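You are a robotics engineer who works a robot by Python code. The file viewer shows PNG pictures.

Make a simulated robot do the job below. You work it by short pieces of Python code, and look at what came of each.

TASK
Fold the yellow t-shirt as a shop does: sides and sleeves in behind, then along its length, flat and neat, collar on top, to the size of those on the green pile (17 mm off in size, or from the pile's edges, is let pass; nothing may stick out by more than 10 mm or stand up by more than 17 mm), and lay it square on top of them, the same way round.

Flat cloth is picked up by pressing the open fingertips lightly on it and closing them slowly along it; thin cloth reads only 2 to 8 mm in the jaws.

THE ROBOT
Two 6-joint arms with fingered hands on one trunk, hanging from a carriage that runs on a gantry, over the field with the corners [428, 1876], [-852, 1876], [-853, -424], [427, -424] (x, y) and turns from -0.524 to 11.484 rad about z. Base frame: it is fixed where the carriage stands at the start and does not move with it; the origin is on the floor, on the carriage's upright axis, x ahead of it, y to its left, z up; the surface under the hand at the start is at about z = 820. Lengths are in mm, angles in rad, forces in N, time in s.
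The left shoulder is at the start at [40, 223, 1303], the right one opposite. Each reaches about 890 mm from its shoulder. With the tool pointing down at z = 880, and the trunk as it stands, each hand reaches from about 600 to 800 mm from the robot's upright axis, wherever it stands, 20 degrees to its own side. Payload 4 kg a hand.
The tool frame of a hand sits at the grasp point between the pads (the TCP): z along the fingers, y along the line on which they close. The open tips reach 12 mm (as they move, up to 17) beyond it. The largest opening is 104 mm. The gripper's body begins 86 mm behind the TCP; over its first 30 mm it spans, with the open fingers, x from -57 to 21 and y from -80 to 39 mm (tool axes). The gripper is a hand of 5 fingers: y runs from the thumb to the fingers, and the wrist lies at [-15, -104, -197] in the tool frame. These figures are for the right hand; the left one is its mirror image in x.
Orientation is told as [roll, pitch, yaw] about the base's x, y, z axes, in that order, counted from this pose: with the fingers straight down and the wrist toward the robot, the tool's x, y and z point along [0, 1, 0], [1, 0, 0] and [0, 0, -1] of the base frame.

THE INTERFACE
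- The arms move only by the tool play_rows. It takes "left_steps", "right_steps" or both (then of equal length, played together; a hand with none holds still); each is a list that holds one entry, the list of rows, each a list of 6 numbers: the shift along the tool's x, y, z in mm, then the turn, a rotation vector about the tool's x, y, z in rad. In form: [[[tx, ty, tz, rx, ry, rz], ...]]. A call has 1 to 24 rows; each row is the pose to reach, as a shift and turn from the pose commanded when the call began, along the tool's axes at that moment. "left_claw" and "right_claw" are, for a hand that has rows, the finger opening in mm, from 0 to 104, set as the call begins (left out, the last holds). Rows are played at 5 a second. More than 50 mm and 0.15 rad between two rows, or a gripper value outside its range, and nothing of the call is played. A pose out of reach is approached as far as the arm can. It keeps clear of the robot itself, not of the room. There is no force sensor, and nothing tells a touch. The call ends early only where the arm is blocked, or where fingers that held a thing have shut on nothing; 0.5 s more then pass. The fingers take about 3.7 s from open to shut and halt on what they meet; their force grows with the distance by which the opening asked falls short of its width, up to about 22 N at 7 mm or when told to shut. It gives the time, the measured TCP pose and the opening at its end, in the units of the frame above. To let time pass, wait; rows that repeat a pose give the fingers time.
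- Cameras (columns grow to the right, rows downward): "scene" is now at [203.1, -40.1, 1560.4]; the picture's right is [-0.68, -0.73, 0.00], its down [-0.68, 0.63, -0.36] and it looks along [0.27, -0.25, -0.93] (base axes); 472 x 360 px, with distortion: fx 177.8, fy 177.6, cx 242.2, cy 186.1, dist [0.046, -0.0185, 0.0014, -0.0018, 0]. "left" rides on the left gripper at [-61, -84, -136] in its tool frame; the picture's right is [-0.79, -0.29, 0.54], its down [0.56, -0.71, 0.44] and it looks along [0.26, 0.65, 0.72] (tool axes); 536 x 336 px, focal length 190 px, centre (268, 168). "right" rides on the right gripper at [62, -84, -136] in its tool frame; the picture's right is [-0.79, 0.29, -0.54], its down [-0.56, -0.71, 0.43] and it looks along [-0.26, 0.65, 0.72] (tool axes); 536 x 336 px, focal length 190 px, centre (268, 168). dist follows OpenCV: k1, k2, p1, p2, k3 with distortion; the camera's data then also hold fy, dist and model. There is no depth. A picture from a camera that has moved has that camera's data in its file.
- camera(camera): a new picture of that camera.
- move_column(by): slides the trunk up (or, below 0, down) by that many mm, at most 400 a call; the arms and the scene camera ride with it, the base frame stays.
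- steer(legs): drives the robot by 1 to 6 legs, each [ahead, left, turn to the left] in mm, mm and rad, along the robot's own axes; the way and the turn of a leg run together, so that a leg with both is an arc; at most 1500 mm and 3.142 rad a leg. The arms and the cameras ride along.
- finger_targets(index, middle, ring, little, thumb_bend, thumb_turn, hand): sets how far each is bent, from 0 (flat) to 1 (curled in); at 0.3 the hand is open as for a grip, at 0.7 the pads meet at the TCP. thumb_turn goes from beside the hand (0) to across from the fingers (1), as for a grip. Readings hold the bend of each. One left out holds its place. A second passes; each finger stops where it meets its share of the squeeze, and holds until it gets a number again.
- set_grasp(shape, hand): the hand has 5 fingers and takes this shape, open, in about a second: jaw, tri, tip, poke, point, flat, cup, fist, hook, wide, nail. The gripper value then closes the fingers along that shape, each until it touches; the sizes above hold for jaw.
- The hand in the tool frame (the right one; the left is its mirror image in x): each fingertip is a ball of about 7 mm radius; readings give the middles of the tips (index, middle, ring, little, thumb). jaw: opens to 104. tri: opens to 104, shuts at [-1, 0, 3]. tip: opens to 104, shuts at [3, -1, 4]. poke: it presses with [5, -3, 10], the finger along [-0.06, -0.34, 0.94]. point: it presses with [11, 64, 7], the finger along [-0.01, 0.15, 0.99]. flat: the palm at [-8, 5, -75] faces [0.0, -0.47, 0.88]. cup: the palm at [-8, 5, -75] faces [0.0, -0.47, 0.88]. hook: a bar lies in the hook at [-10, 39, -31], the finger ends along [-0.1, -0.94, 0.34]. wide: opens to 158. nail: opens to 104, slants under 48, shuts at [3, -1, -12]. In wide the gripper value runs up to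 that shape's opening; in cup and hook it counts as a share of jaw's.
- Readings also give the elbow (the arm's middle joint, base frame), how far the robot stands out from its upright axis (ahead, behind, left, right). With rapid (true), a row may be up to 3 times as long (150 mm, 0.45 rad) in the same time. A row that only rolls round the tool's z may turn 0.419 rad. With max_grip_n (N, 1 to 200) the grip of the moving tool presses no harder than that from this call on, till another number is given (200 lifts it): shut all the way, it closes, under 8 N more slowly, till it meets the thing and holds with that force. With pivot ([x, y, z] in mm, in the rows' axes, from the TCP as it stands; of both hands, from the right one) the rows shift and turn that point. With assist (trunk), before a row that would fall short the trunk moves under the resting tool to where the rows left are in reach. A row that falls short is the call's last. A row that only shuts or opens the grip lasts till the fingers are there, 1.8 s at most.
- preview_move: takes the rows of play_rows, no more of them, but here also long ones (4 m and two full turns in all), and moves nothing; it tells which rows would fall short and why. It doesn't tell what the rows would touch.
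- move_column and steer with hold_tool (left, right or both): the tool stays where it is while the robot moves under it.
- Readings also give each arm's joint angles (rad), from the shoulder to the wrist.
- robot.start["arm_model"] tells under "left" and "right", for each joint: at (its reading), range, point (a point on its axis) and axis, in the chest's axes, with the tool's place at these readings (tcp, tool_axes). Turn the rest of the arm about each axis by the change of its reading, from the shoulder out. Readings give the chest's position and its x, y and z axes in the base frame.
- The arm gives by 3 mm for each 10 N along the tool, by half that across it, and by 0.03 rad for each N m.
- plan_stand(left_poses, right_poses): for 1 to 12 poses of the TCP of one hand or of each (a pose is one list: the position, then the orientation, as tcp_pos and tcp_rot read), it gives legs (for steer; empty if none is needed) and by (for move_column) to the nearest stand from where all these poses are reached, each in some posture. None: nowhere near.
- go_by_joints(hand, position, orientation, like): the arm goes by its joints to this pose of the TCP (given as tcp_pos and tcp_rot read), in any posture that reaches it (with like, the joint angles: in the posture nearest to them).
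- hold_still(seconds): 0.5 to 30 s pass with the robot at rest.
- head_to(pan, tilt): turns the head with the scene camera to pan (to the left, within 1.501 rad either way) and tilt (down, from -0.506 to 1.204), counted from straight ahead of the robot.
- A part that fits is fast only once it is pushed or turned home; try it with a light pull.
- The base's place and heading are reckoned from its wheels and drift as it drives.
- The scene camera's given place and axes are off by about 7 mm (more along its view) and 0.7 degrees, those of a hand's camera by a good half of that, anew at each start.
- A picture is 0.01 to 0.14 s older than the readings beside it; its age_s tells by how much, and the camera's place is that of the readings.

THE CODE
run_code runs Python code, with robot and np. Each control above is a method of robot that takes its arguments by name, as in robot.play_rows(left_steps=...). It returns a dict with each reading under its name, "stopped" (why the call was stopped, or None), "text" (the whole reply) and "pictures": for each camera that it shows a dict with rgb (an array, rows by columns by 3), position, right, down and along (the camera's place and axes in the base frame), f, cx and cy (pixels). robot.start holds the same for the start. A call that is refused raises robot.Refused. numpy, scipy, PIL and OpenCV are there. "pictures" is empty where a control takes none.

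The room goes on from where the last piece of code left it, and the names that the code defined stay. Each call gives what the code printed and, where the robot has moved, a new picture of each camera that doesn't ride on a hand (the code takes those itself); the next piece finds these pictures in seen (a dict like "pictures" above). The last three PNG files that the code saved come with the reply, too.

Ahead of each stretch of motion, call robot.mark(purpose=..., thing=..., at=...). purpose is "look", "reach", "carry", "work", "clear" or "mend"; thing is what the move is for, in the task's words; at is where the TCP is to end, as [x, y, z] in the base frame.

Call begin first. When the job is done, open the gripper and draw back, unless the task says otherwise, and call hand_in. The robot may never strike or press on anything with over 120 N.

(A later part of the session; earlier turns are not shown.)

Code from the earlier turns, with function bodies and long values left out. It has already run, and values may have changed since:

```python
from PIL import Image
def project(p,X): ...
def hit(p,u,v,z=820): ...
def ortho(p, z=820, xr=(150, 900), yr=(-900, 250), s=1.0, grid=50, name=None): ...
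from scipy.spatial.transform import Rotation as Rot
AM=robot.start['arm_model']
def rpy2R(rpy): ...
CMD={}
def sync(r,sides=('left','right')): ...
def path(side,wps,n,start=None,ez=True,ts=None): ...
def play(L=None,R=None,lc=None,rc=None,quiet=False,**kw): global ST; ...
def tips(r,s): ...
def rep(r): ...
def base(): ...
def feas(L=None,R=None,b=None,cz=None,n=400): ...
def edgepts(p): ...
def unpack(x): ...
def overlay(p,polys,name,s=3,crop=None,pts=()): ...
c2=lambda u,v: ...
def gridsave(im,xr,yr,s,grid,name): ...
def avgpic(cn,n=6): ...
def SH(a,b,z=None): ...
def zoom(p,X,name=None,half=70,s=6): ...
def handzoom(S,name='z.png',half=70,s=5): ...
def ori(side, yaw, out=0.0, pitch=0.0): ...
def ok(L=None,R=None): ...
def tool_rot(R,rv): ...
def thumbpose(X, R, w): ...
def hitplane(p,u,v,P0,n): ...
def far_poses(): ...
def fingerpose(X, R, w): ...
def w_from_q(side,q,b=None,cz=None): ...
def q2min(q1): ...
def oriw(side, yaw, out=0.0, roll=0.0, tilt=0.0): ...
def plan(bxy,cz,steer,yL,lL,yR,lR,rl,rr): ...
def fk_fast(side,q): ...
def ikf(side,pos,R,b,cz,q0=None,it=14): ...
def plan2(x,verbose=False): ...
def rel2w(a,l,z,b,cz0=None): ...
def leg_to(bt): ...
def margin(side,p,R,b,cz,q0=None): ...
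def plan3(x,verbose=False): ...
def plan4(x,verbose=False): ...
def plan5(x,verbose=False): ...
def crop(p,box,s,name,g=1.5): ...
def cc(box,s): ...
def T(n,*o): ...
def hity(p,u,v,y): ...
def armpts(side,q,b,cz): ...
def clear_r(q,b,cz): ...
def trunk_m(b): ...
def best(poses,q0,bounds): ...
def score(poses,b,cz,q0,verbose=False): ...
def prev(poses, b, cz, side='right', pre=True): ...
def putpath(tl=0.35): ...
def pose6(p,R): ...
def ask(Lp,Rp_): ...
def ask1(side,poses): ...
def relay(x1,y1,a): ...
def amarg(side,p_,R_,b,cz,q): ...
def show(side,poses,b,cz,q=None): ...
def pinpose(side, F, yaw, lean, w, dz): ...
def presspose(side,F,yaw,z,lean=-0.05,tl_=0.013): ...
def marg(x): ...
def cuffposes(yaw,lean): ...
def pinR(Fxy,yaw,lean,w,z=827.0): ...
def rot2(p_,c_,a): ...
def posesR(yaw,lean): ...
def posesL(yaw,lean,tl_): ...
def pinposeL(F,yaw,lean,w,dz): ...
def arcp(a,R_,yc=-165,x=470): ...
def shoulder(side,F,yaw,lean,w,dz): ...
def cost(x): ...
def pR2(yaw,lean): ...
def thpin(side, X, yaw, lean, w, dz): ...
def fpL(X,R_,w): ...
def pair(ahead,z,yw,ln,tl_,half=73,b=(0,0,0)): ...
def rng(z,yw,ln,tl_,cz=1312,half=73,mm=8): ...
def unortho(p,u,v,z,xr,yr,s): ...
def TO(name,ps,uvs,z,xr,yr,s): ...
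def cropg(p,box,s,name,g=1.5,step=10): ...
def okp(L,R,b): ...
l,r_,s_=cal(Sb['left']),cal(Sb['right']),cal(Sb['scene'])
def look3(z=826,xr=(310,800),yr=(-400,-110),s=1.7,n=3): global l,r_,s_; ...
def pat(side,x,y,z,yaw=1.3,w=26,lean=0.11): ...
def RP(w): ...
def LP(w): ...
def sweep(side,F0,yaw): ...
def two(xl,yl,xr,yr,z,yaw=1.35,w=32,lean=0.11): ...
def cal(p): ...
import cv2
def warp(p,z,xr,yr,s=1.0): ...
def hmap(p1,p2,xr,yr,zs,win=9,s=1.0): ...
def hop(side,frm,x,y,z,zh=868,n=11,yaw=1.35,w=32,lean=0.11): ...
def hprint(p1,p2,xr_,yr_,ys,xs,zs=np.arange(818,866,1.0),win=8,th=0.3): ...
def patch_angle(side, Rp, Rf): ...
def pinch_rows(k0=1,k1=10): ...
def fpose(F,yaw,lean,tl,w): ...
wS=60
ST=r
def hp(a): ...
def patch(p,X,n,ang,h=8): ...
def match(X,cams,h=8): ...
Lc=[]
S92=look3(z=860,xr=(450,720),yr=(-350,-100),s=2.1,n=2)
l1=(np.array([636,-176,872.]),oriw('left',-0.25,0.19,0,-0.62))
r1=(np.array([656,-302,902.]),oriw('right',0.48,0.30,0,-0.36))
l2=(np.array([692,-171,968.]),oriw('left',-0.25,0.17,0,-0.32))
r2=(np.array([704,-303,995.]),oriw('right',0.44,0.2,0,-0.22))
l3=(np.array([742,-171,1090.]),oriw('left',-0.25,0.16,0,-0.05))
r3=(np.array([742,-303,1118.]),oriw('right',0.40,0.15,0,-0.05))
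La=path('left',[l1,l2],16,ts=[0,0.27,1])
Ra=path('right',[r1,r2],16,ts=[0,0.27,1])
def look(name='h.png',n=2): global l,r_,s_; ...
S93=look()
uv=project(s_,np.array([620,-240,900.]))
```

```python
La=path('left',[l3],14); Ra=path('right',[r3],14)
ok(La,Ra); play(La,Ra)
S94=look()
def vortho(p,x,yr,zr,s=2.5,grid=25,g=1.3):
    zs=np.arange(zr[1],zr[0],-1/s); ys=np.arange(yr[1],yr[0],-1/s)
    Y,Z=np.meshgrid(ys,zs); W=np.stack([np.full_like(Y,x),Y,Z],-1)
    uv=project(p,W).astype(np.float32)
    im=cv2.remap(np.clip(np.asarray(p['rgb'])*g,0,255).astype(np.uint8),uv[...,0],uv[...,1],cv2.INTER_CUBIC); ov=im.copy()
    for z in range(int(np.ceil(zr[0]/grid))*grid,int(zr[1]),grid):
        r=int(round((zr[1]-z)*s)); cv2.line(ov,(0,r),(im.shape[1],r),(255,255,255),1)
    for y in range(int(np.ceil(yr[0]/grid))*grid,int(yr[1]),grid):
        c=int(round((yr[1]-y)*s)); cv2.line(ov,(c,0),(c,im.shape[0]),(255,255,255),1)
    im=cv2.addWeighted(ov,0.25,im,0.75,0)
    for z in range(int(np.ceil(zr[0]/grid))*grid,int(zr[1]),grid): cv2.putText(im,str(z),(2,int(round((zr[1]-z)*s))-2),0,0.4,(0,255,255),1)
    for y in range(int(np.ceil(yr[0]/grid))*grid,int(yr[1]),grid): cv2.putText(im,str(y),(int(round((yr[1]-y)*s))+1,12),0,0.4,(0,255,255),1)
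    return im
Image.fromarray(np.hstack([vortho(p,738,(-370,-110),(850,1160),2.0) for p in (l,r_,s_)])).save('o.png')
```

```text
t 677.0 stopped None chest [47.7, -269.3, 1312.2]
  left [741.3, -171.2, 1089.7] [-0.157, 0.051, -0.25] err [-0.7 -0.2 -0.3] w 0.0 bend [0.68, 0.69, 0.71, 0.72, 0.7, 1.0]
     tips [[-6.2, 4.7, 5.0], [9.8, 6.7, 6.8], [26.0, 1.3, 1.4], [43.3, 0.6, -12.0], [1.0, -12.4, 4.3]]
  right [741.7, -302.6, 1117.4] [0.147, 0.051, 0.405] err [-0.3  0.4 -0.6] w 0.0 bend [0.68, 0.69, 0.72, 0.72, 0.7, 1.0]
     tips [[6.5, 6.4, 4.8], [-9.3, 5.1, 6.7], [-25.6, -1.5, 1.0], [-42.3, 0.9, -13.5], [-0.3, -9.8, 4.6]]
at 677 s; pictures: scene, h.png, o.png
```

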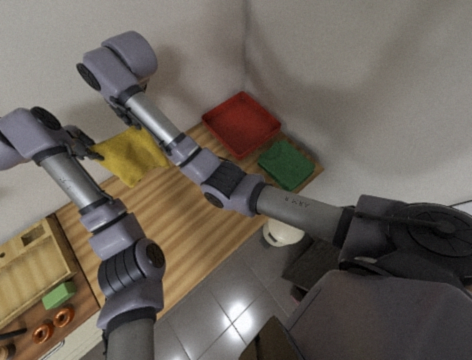

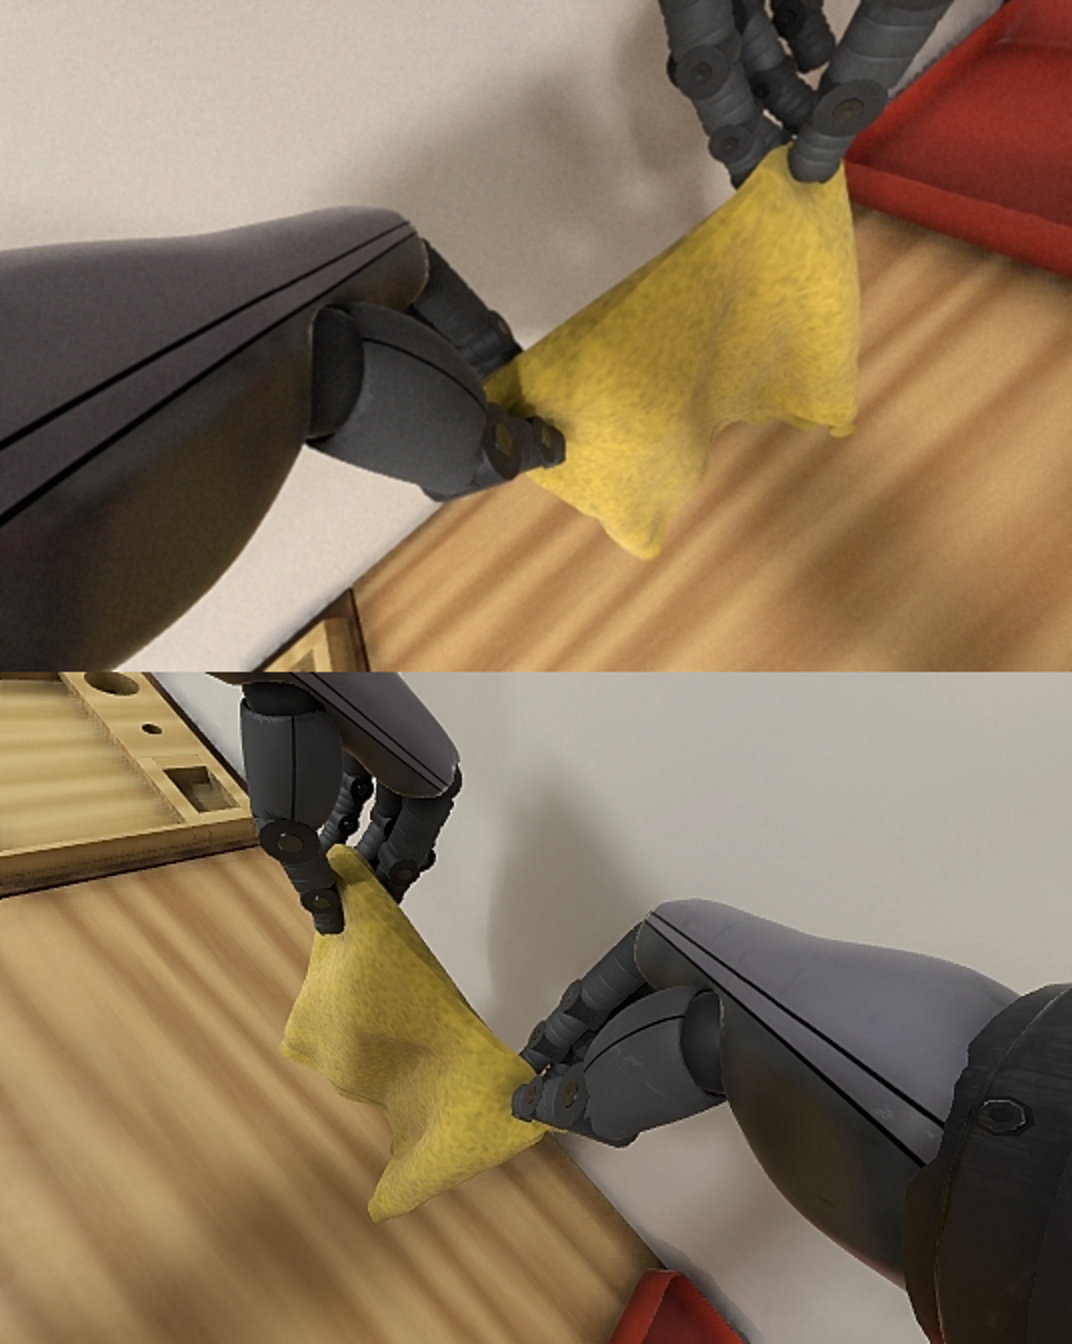

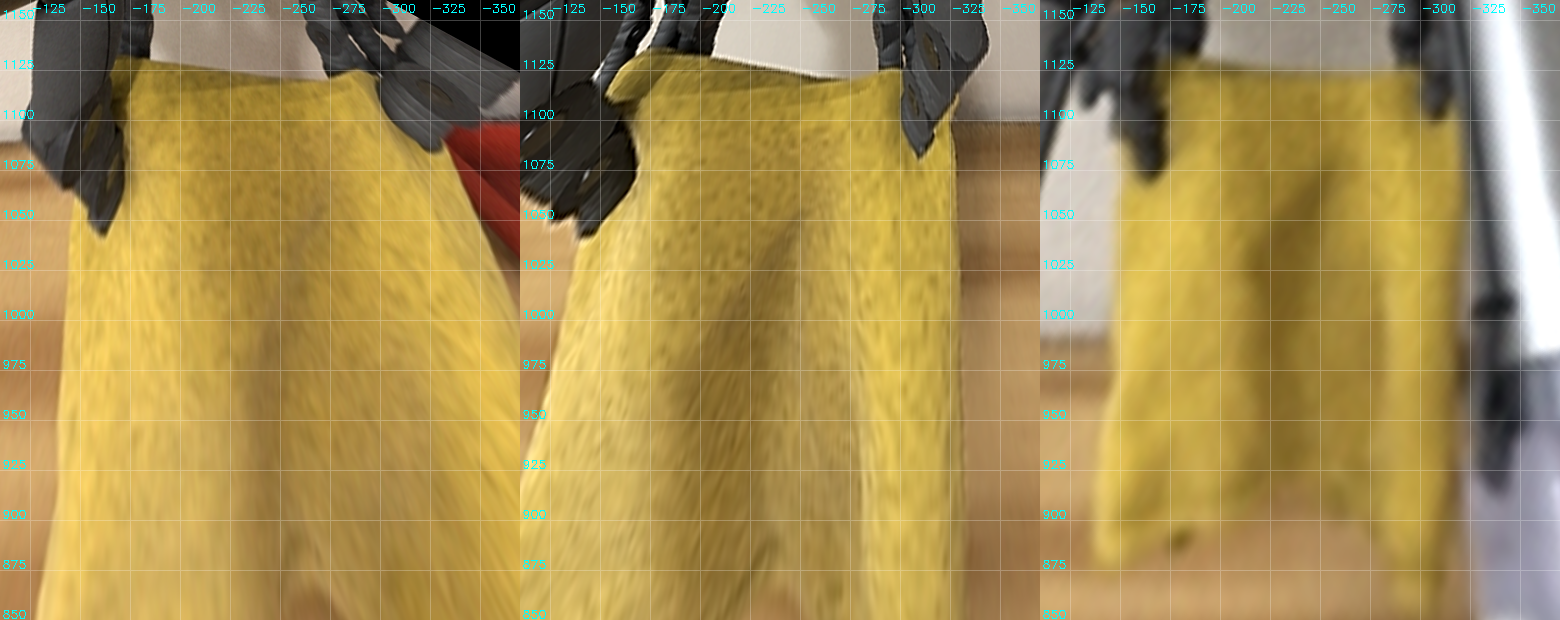

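```python
def s_of(x,y,z): return project(s_,np.array([x,y,z],float))
uLc=s_of(738,-143,877); uRc=s_of(738,-300,845); uM=s_of(738,-243,918); uC=s_of(738,-178,886)
print(uLc,uRc,uM,uC)
T('hemL',(l,325,278.5),(r_,142.5,188)); T('hemL3',(l,325,278.5),(r_,142.5,188),(s_,*uLc))
T('hemR',(l,424,216.5),(r_,188,274)); T('hemR3',(l,424,216.5),(r_,188,274),(s_,*uRc))
T('hemM',(l,361,212.5),(r_,192,218)); T('hemM3',(l,361,212.5),(r_,192,218),(s_,*uM))
S94b={'scene':avgpic('scene',5)}
uv=s_of(738,-240,1000); cropg(S94b['scene'],(int(uv[0])-50,int(uv[1])-45,int(uv[0])+55,int(uv[1])+50),9,'s.png',1.4)
```

```text
[132.44288165 186.7063274 ] [169.20274614 168.18480724] [149.8179518  167.92573139] [139.19031537 180.72229977]
hemL [ 697.4 -154.7  926.3] [[-0.9, -1.4], [-1.2, 0.5]]
hemL3 [ 696.8 -156.5  933.4] [[-0.4, -2.1], [-1.4, -0.1], [0.1, 0.1]]
hemR [ 675.8 -306.4  917.8] [[-0.2, -0.2], [-0.1, 0.1]]
hemR3 [ 675.4 -302.4  934. ] [[1.0, -1.5], [-1.2, -2.3], [0.6, 0.0]]
hemM [ 721.6 -247.   953.7] [[-0.1, -0.1], [-0.1, 0.1]]
hemM3 [ 723.3 -246.6  941. ] [[-1.3, 1.9], [-0.1, 1.3], [-0.1, -0.7]]
at 678 s; pictures: s.png
```

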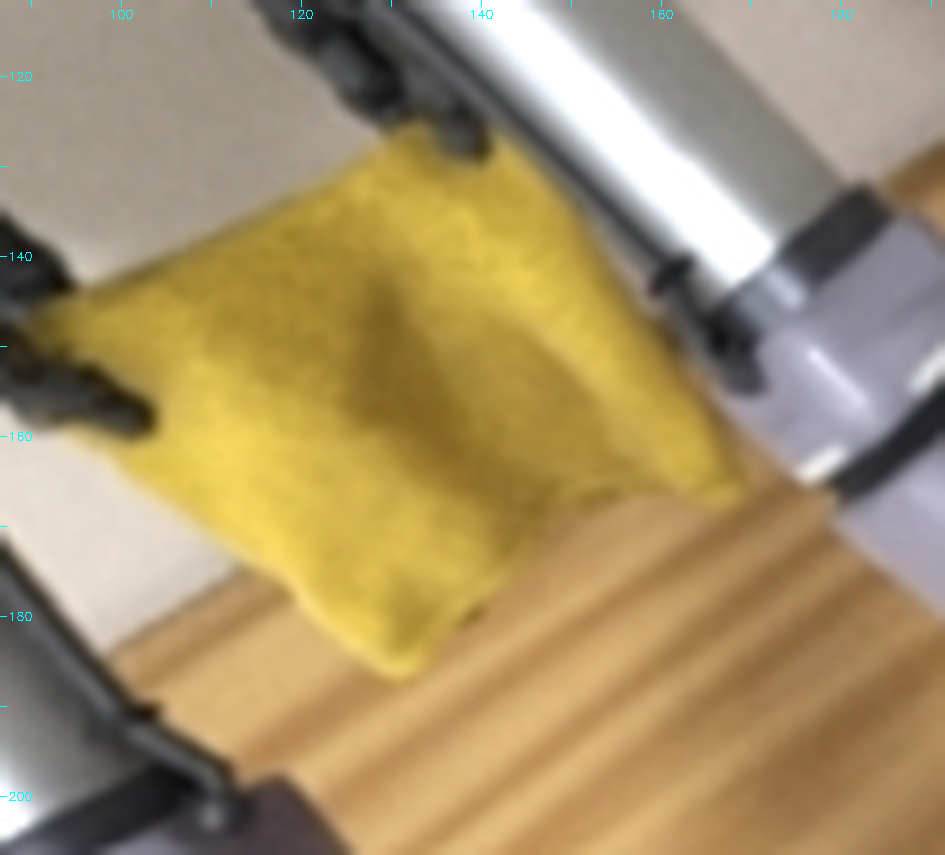

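```python
def rpy(R): return Rot.from_matrix(R@rpy2R([0,0,0]).T).as_euler('xyz')
oL=lambda yaw,ln,tl: oriw('left',yaw,ln,0,tl); oR=lambda yaw,ln,tl: oriw('right',yaw,ln,0,tl)
HANDP=np.array([[-45,9,-12],[-50,35,-45],[-50,32,-86],[-50,-20,-100],[-26,8,0],[-30,38,-35]])
def wallc(pose,w=0):
    P=HANDP.copy().astype(float); P[0,1]+=w/2; P[1,1]+=w/4; P[0,0]-=w/10
    return round(float(((pose[0]+P@pose[1].T)[:,1]-9).min()+861))
hl=(np.array([558,-646,1064.]),oL(-0.8,0.25,0.25)); hr=(np.array([558,-778,1092.]),oR(-0.25,-0.1,0.3))
fl=(np.array([354,-650,872.]),oL(-0.8,0.22,0.3)); fr=(np.array([323,-782,872.]),oR(-0.27,-0.1,0.3))
for nm,a,c,bs in (('hang',hl,hr,[(-104,-372,-0.42),(-112,-390,-0.39)]),('fin',fl,fr,[(-305,-372,-0.43),(-290,-360,-0.46),(-310,-390,-0.41)])):
    print(nm,'finger wall',wallc(c),wallc(c,32))
    for b in bs:
        print(b,okp([a],[c],b)); show('left',[a],b,1312); show('right',[c],b,1312)
print(np.round(rpy(CMD['left'][1]),3),ST['left_tcp_rot'])
r=robot.plan_stand(left_poses=[list(map(float,np.r_[fl[0],rpy(fl[1])]))],right_poses=[list(map(float,np.r_[fr[0],rpy(fr[1])]))]); print(r['text'][:600])
Image.fromarray(np.clip(S94b['scene']['rgb']*1.3,0,255).astype(np.uint8)).resize((1416,1080),Image.BICUBIC).save('s.png')
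```

```text
hang finger wall 26 24
(-104, -372, -0.42) OK
l [ 558. -646. 1064.] [ 0.84 -0.31  0.    1.24  0.19 -1.26 -0.16] m 15 lim 0 elb [ 221. -388. 1115.] wr [ 501. -496. 1220.]
r [ 558. -778. 1092.] [ 0.92 -0.32  0.    1.08 -0.3  -1.07 -0.02] m 13 lim 0 elb [ 140. -607. 1139.] wr [ 406. -734. 1250.]
(-112, -390, -0.39) OK
l [ 558. -646. 1064.] [ 0.85 -0.3   0.    1.22  0.22 -1.26 -0.19] m 19 lim 0 elb [ 217. -395. 1117.] wr [ 501. -496. 1220.]
r [ 558. -778. 1092.] [ 0.91 -0.32  0.    1.09 -0.33 -1.07  0.01] m 11 lim 0 elb [ 138. -615. 1136.] wr [ 406. -734. 1250.]
fin finger wall 21 19
(-305, -372, -0.43) OK
l [ 354. -650.  872.] [ 0.7  -0.26  0.    0.88  0.33 -0.74 -0.39] m 26 lim 0 elb [   3. -365. 1076.] wr [ 287. -498. 1022.]
r [ 323. -782.  872.] [ 0.69 -0.26  0.    0.78 -0.4  -0.55  0.12] m 23 lim 0 elb [-112. -608. 1074.] wr [ 172. -735. 1030.]
(-290, -360, -0.46) OK
l [ 354. -650.  872.] [ 0.64 -0.27  0.    0.96  0.27 -0.76 -0.35] m 15 lim 0 elb [   4. -359. 1065.] wr [ 287. -498. 1022.]
r [ 323. -782.  872.] [ 0.66 -0.27  0.    0.83 -0.35 -0.57  0.05] m 18 lim 0 elb [-108. -597. 1070.] wr [ 172. -735. 1030.]
(-310, -390, -0.41) OK
l [ 354. -650.  872.] [ 0.69 -0.25  0.    0.9   0.36 -0.76 -0.43] m 30 lim 0 elb [  -1. -373. 1074.] wr [ 287. -498. 1022.]
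r [ 323. -782.  872.] [ 0.67 -0.28  0.    0.8  -0.45 -0.56  0.17] m 15 lim 0 elb [-116. -615. 1070.] wr [ 172. -735. 1030.]
[-0.16  0.05 -0.25] [-0.157, 0.051, -0.25]
legs: None
by: None
at 678 s; pictures: scene, s.png
```

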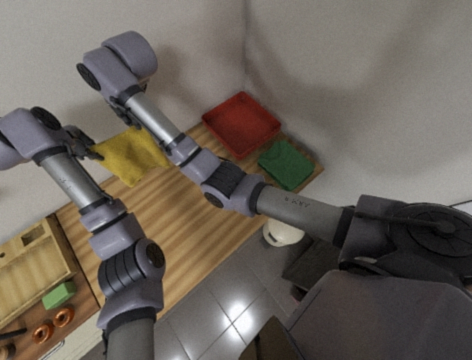

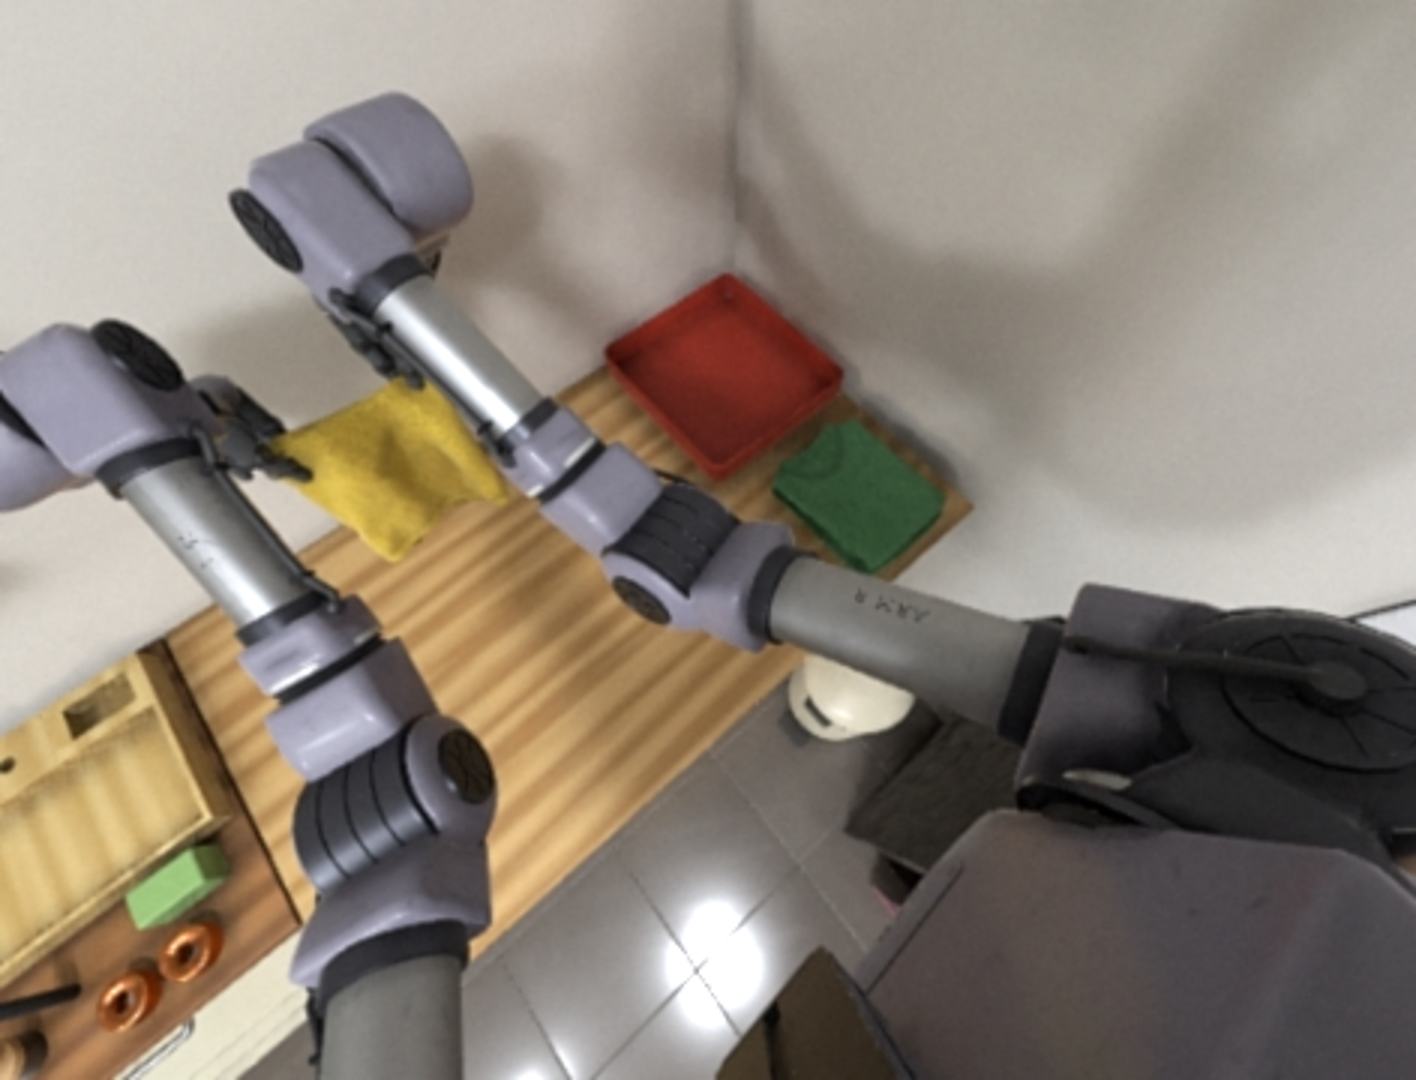

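```python
print(np.round(AM['left']['range'],2).tolist())
b0=base(); Rb=Rot.from_euler('z',b0[2]).as_matrix(); o=np.array([b0[0],b0[1],1312.2])
rg=np.array(AM['left']['range'])
rng=np.random.default_rng(0)
found={}
for i in range(60000):
    q=rng.uniform(rg[:,0],rg[:,1]); q[2]=AM['left']['at'][2]; q[1]=rng.uniform(0.0,0.35); q[0]=rng.uniform(max(rg[0,0],-1.3),0.4)
    T_,RT,A_,Pt=fk_fast('left',q)
    if abs(T_[0]-10)<45 and T_[1]<50 and Pt[4][1]>225:
        k=int(T_[2]//30)*30
        if k not in found or T_[1]<found[k][0][1]: found[k]=(T_,RT,q,Pt[4])
for k in sorted(found):
    T_,RT,q,W=found[k]
    try: t=feas([(o+Rb@T_,Rb@RT)],None,n=330)
    except Exception as e: t=str(e)
    print(np.round(T_),np.round(W),t[:330])
```

```text
[[-1.15, 2.97], [-0.4, 2.57], [0.0, 0.0], [0.03, 2.51], [-2.86, 2.86], [-2.01, 2.01], [-3.0, 3.0]]
[  42.   34. -761.] [  47.  230. -654.] left hand would fall short: row 1 (row 1: the arm would meet the robot's body; short by 743.0 mm and 2.321 rad; another posture of the arm reaches the last pose; with assist the robot looks for a place from which the rows are in reach)
[ -31.   33. -739.] [ -86.  228. -644.] left hand would fall short: row 1 (row 1: the arm would meet the robot's body; short by 802.0 mm and 1.222 rad; another posture of the arm reaches the last pose; with assist the robot looks for a place from which the rows are in reach)
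[ -11.   26. -692.] [ -50.  241. -645.] left hand would fall short: row 1 (row 1: the arm would meet the robot's body; short by 799.0 mm and 2.478 rad; another posture of the arm reaches the last pose; with assist the robot looks for a place from which the rows are in reach)
[  11.   43. -686.] [  86.  235. -599.] left hand would fall short: row 1 (row 1: the arm would meet the robot's body; short by 735.0 mm and 2.531 rad; another posture of the arm reaches the last pose; with assist the robot looks for a place from which the rows are in reach)
[  22.   33. -649.] [ -10.  229. -546.] left hand would fall short: row 1 (row 1: the arm would meet the robot's body; short by 706.0 mm and 1.187 rad; another posture of the arm reaches the last pose; with assist the robot looks for a place from which the rows are in reach)
[   7.   25. -615.] [ -56.  238. -643.] left hand would fall short: row 1 (row 1: the arm would meet the robot's body; short by 637.0 mm and 1.763 rad; another posture of the arm reaches the last pose; with assist the robot looks for a place from which the rows are in reach)
[  19.   21. -596.] [ -10.  235. -652.] left hand would fall short: row 1 (row 1: the arm would meet the robot's body; short by 699.0 mm and 1.396 rad; another posture of the arm reaches the last pose; with assist the robot looks for a place from which the rows are in reach)
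[ -31.   28. -566.] [  31.  242. -541.] left hand would fall short: row 1 (row 1: the arm would meet the robot's body; short by 693.0 mm and 1.082 rad; another posture of the arm reaches the last pose; with assist the robot looks for a place from which the rows are in reach)
[  48.   26. -539.] [  67.  237. -467.] left hand would fall short: row 1 (row 1: the arm would meet the robot's body; short by 658.0 mm and 1.868 rad; another posture of the arm reaches the last pose; with assist the robot looks for a place from which the rows are in reach)
[  44.   24. -495.] [ 123.  233. -478.] left hand would fall short: row 1 (row 1: the arm would meet the robot's body; short by 596.0 mm and 1.257 rad; another posture of the arm reaches the last pose; with assist the robot looks for a place from which the rows are in reach)
[ -21.    6. -452.] [ -10.  227. -418.] left hand would fall short: row 1 (row 1: the arm would meet the robot's body; short by 649.0 mm and 1.309 rad; another posture of the arm reaches the last pose; with assist the robot looks for a place from which the rows are in reach)
[   4.    9. -425.] [  23.  232. -435.] left hand would fall short: row 1 (row 1: joint 5 at its end (1 is at the shoulder); short by 597.0 mm and 2.531 rad; another posture of the arm reaches the last pose; with assist the robot looks for a place from which the rows are in reach)
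[ -16.    6. -393.] [  -7.  229. -403.] left hand would fall short: row 1 (row 1: the arm would meet the robot's body; short by 691.0 mm and 2.583 rad; another posture of the arm reaches the last pose; with assist the robot looks for a place from which the rows are in reach)
[ -30.   14. -386.] [  28.  230. -385.] left hand would fall short: row 1 (row 1: the arm would meet the robot's body; short by 670.0 mm and 1.658 rad; another posture of the arm reaches the last pose; with assist the robot looks for a place from which the rows are in reach)
[  49.   29. -339.] [  52.  251. -359.] left hand would fall short: row 1 (row 1: the arm would meet the robot's body; short by 619.0 mm and 2.635 rad; another posture of the arm reaches the last pose; with assist the robot looks for a place from which the rows are in reach)
[  18.   23. -324.] [  -7.  227. -412.] left hand would fall short: row 1 (row 1: the arm would meet the robot's body; short by 561.0 mm and 1.326 rad; another posture of the arm reaches the last pose; with assist the robot looks for a place from which the rows are in reach)
[  10.   36. -288.] [  73.  232. -376.] left hand would fall short: row 1 (row 1: joint 3 at its end (1 is at the shoulder); short by 285.0 mm and 0.716 rad; another posture of the arm reaches the last pose; with assist the robot looks for a place from which the rows are in reach)
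[  50.   18. -268.] [  85.  230. -206.] left hand would fall short: row 1 (row 1: the arm would meet the robot's body; short by 604.0 mm and 2.862 rad; another posture of the arm reaches the last pose; with assist the robot looks for a place from which the rows are in reach)
[  19.   24. -223.] [  86.  237. -241.] left hand would fall short: row 1 (row 1: the arm would meet the robot's body; short by 525.0 mm and 1.117 rad; another posture of the arm reaches the last pose; with assist the robot looks for a place from which the rows are in reach)
[  26.   32. -188.] [  75.  245. -237.] left hand would fall short: row 1 (row 1: joint 5 at its end (1 is at the shoulder); short by 545.0 mm and 1.501 rad; another posture of the arm reaches the last pose; with assist the robot looks for a place from which the rows are in reach)
[   2.   30. -170.] [  50.  245. -208.] left hand would fall short: row 1 (row 1: the arm would meet the robot's body; short by 594.0 mm and 1.431 rad; the last pose is in reach with the trunk moved by 50.0 mm; with assist the robot looks for a place from which the rows are in reach)
at 678 s; pictures: scene
```

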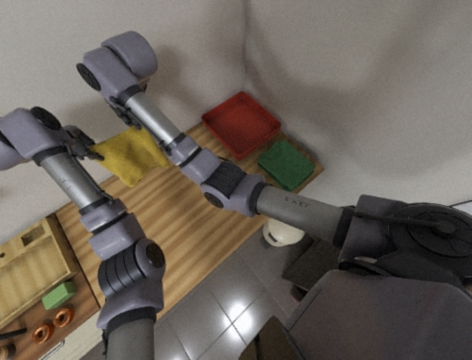

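```python
robot.mark(purpose='carry',thing='yellow t-shirt',at=[558,-778,1092])
bt=(-104,-325,-0.42); print(leg_to(bt))
r=robot.steer(legs=[leg_to(bt)]); ST=r; sync(r); print(base()); rep(r)
S95=look(n=3)
Image.fromarray(np.clip(S95['scene']['rgb']*1.3,0,255).astype(np.uint8)).resize((1416,1080),Image.BICUBIC).save('s.png')
ims=[]
for p in (l,r_,s_):
    ortho(p,851,(270,640),(-900,-560),1.6,25,'/tmp/_t.png'); ims.append(np.array(Image.open('/tmp/_t.png')))
Image.fromarray(np.clip(np.hstack(ims)*1.3,0,255).astype(np.uint8)).save('o.png')
```

```text
[-140.14941663164146, -84.91092334264316, -0.472]
(-106.2, -327.1, -0.42)
t 679.9 stopped None chest [-105.7, -325.2, 1312.2]
  left [556.7, -553.3, 1089.7] [-0.157, 0.051, -0.721] err [0. 0. 0.] w 0.0 bend [0.68, 0.69, 0.71, 0.72, 0.7, 1.0]
     tips [[-6.2, 4.7, 5.0], [9.8, 6.7, 6.8], [26.0, 1.3, 1.4], [43.3, 0.6, -12.0], [1.0, -12.4, 4.3]]
  right [496.8, -670.3, 1117.8] [0.147, 0.051, -0.066] err [0. 0. 0.] w 0.0 bend [0.67, 0.69, 0.72, 0.72, 0.7, 1.0]
     tips [[5.4, 6.2, 5.4], [-9.3, 5.1, 6.7], [-25.6, -1.5, 1.0], [-42.3, 0.9, -13.5], [-0.3, -9.8, 4.6]]
at 681 s; pictures: scene, s.png, _t.png, o.png
```

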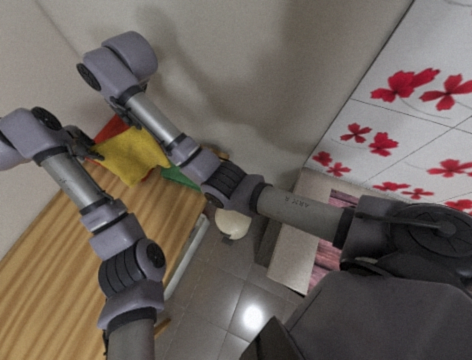

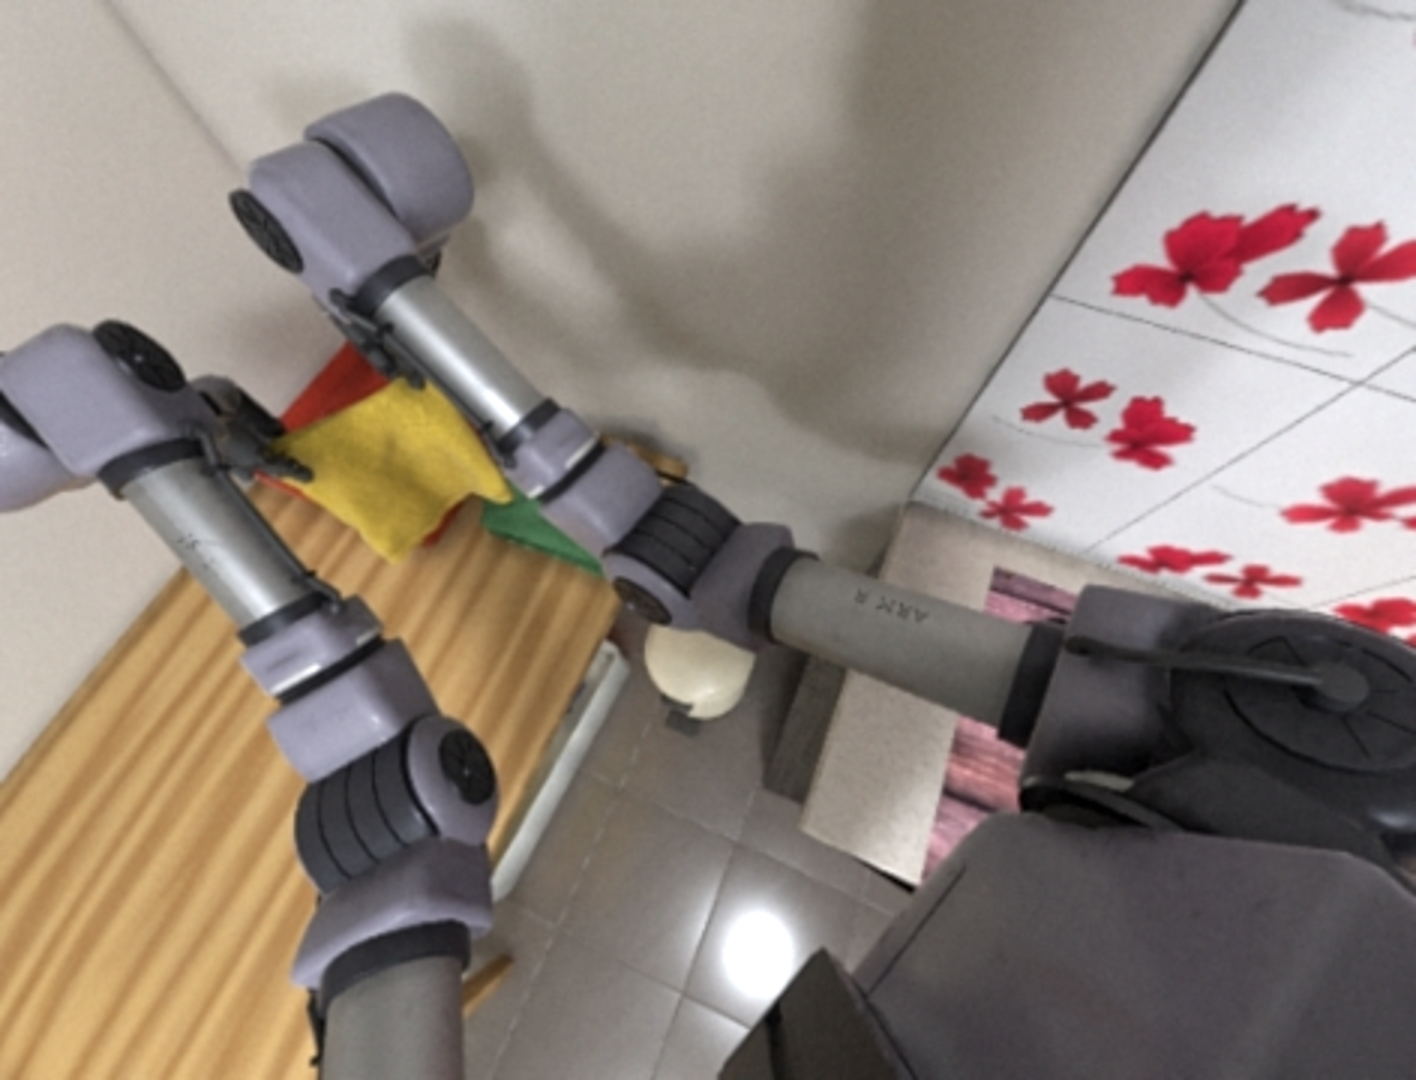

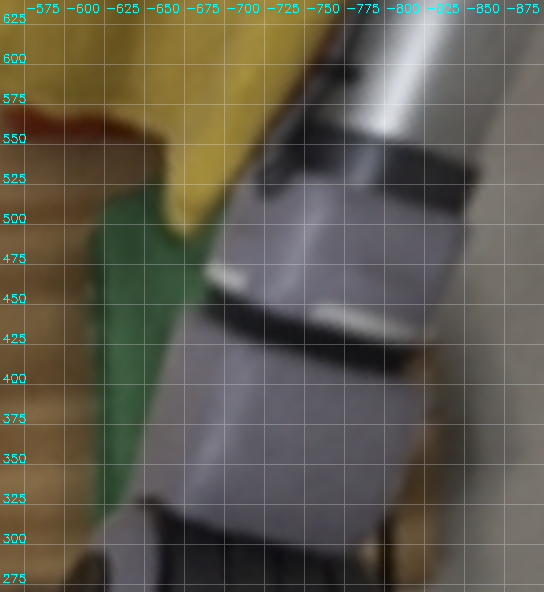

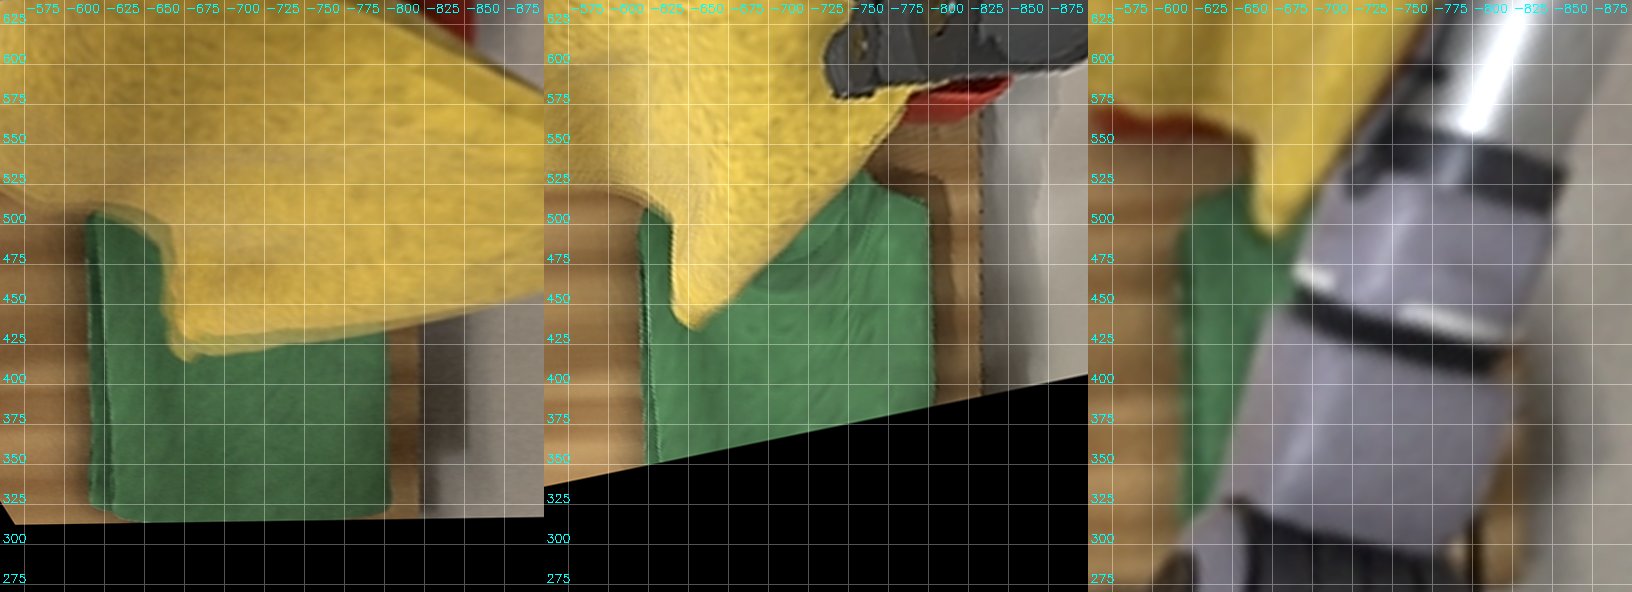

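```python
print('wall/counter',np.round(hit(s_,304,166.7,914)),np.round(hit(s_,360,184.3,914)),'counter corner',np.round(hit(s_,267,276.5,914)),np.round(hit(s_,301.7,168,914)))
Image.fromarray(np.clip(np.vstack([S95['left']['rgb']*1.25,S95['right']['rgb']*1.1]),0,255).astype(np.uint8)).resize((1072,1344),Image.BICUBIC).save('h.png')
hprint(l,r_,(330,450),(-820,-610),range(-635,-806,-15),range(420,345,-15),zs=np.arange(830,875,1.0),win=10,th=0.2)
```

```text
wall/counter [ -51. -863.  914.] [-272. -871.  914.] counter corner [ -45. -427.  914.] [ -44. -854.  914.]
x\y   -635  -650  -665  -680  -695  -710  -725  -740  -755  -770  -785  -800
 420   849   849   848   846     .     .     .     .     .     .     .     .
 405   850   850   848   848   846     .     .     .     .     .     .     .
 390   849   848   848     .     .     .     .     .     .     .     .     .
 375   847     .     .     .     .     .     .     .     .     .     .     .
 360     .     .     .     .     .     .     .     .     .     .     .     .
at 681 s; pictures: h.png
```

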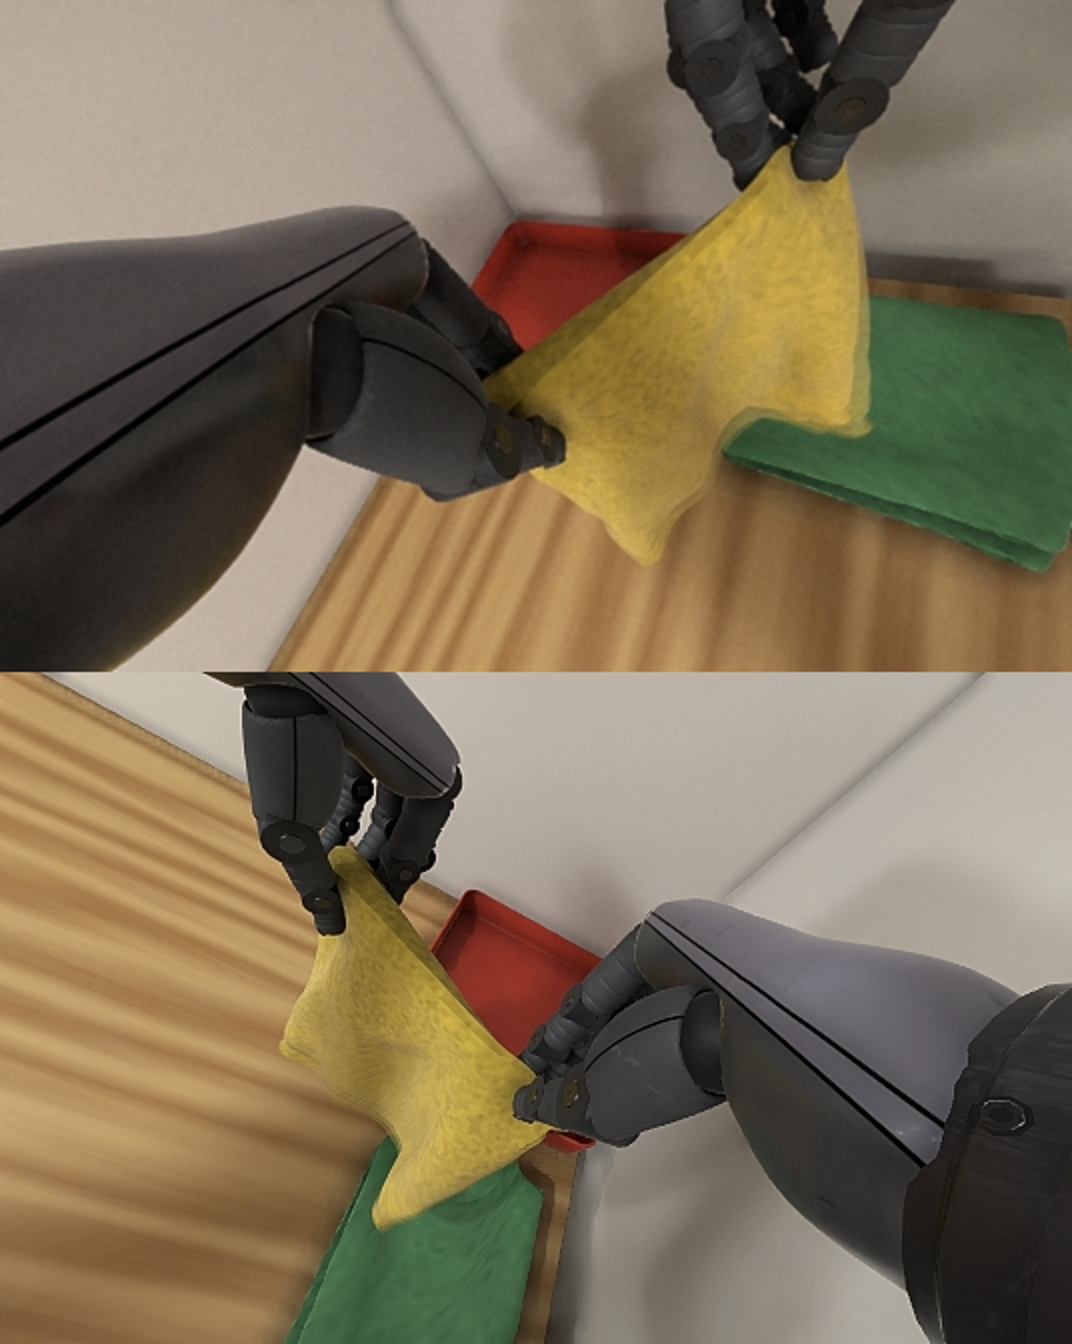

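```python
def vplane(p,uvs):
    o_=np.asarray(p['position'])[:2]; out=[]
    for u,v in uvs:
        X=hit(p,u,v,p['position'][2]-50); d=X[:2]-o_; d/=np.linalg.norm(d)
        out.append((round(float(o_[1]+d[1]/d[0]*(885-o_[0]))),round(float(o_[1]+d[1]/d[0]*(905-o_[0])))))
    return out
print('left',vplane(l,[(215,40),(250,95)]),'right',vplane(r_,[(370,108),(420,64)]),'scene',vplane(s_,[(45,25),(78,56)]),'scene94',vplane(cal(S94b['scene']),[(246,30),(246,80)]))
print('tray rim', np.round(hit(r_,292,238,880)),np.round(hit(r_,235,110,880)),np.round(hit(l,258,112,880)),np.round(hit(l,345,117,880)))
print('table edge',np.round(hit(r_,290,245,820)),np.round(hit(r_,278,325,820)),np.round(hit(l,440,139,820)),np.round(hit(l,530,148,820)))
b=base(); dy=-47
hl=(np.array([552,-649-dy,1092.]),oL(-0.8,0.25,0.25)); hr=(np.array([552,-781-dy,1120.]),oR(-0.25,-0.1,0.3))
La=path('left',[hl],12); Ra=path('right',[hr],12)
print(feas(La,Ra)); print([round(float(np.linalg.norm(a[0]-c[0]))) for a,c in zip(La,Ra)])
show('left',[hl],b,1312); show('right',[hr],b,1312)
```

```text
left [(-861, -877), (-865, -882)] right [(-877, -887), (-875, -886)] scene [(-843, -852), (-865, -875)] scene94 [(-874, -892), (-880, -898)]
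tray rim [ 566. -824.  880.] [ 847. -574.  880.] [ 842. -823.  880.] [ 598. -830.  880.]
table edge [ 570. -853.  820.] [ 409. -859.  820.] [ 423. -845.  820.] [ 308. -847.  820.]
every row is in reach
[134, 133, 132, 132, 131, 131, 131, 132, 133, 133, 134, 135]
l [ 552. -602. 1092.] [ 0.86 -0.32  0.    1.28  0.17 -1.32 -0.14] m 10 lim 0 elb [ 221. -349. 1123.] wr [ 495. -452. 1248.]
r [ 552. -734. 1120.] [ 0.95 -0.32  0.    1.12 -0.29 -1.14 -0.03] m 12 lim 0 elb [ 143. -564. 1148.] wr [ 400. -690. 1278.]
at 682 s; pictures: scene
```

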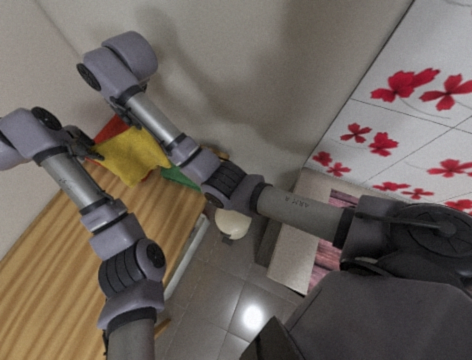

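```python
hl=(np.array([548,-649-dy,1092.]),oL(-0.8,0.25,0.25)); hr=(np.array([548,-781-dy,1120.]),oR(-0.25,-0.1,0.28))
La=path('left',[hl],13); Ra=path('right',[hr],13)
La+=[hl];Ra+=[hr]
ok(La,Ra); play(La,Ra)
S96=look(n=2)
uv=project(s_,np.array([540,-670,1000.])); cropg(S96['scene'],(int(uv[0])-55,int(uv[1])-50,int(uv[0])+60,int(uv[1])+55),9,'s.png',1.4)
```

```text
t 684.5 stopped None chest [-106.0, -325.3, 1312.2]
  left [547.3, -602.8, 1091.8] [-0.244, -0.248, -0.803] err [-0.7 -0.8 -0.2] w 0.0 bend [0.66, 0.69, 0.71, 0.72, 0.7, 1.0]
     tips [[-5.9, 6.2, 4.6], [9.8, 6.7, 6.8], [26.0, 1.3, 1.4], [43.3, 0.6, -12.0], [0.1, -11.0, 3.5]]
  right [547.6, -733.4, 1120.2] [-0.1, -0.276, -0.246] err [-0.4  0.6  0.2] w 0.0 bend [0.69, 0.67, 0.72, 0.72, 0.7, 1.0]
     tips [[6.5, 3.5, 4.5], [-10.1, 5.6, 7.9], [-25.6, -1.5, 1.0], [-42.3, 0.9, -13.5], [-1.1, -10.2, 3.6]]
at 685 s; pictures: scene, h.png, s.png
```

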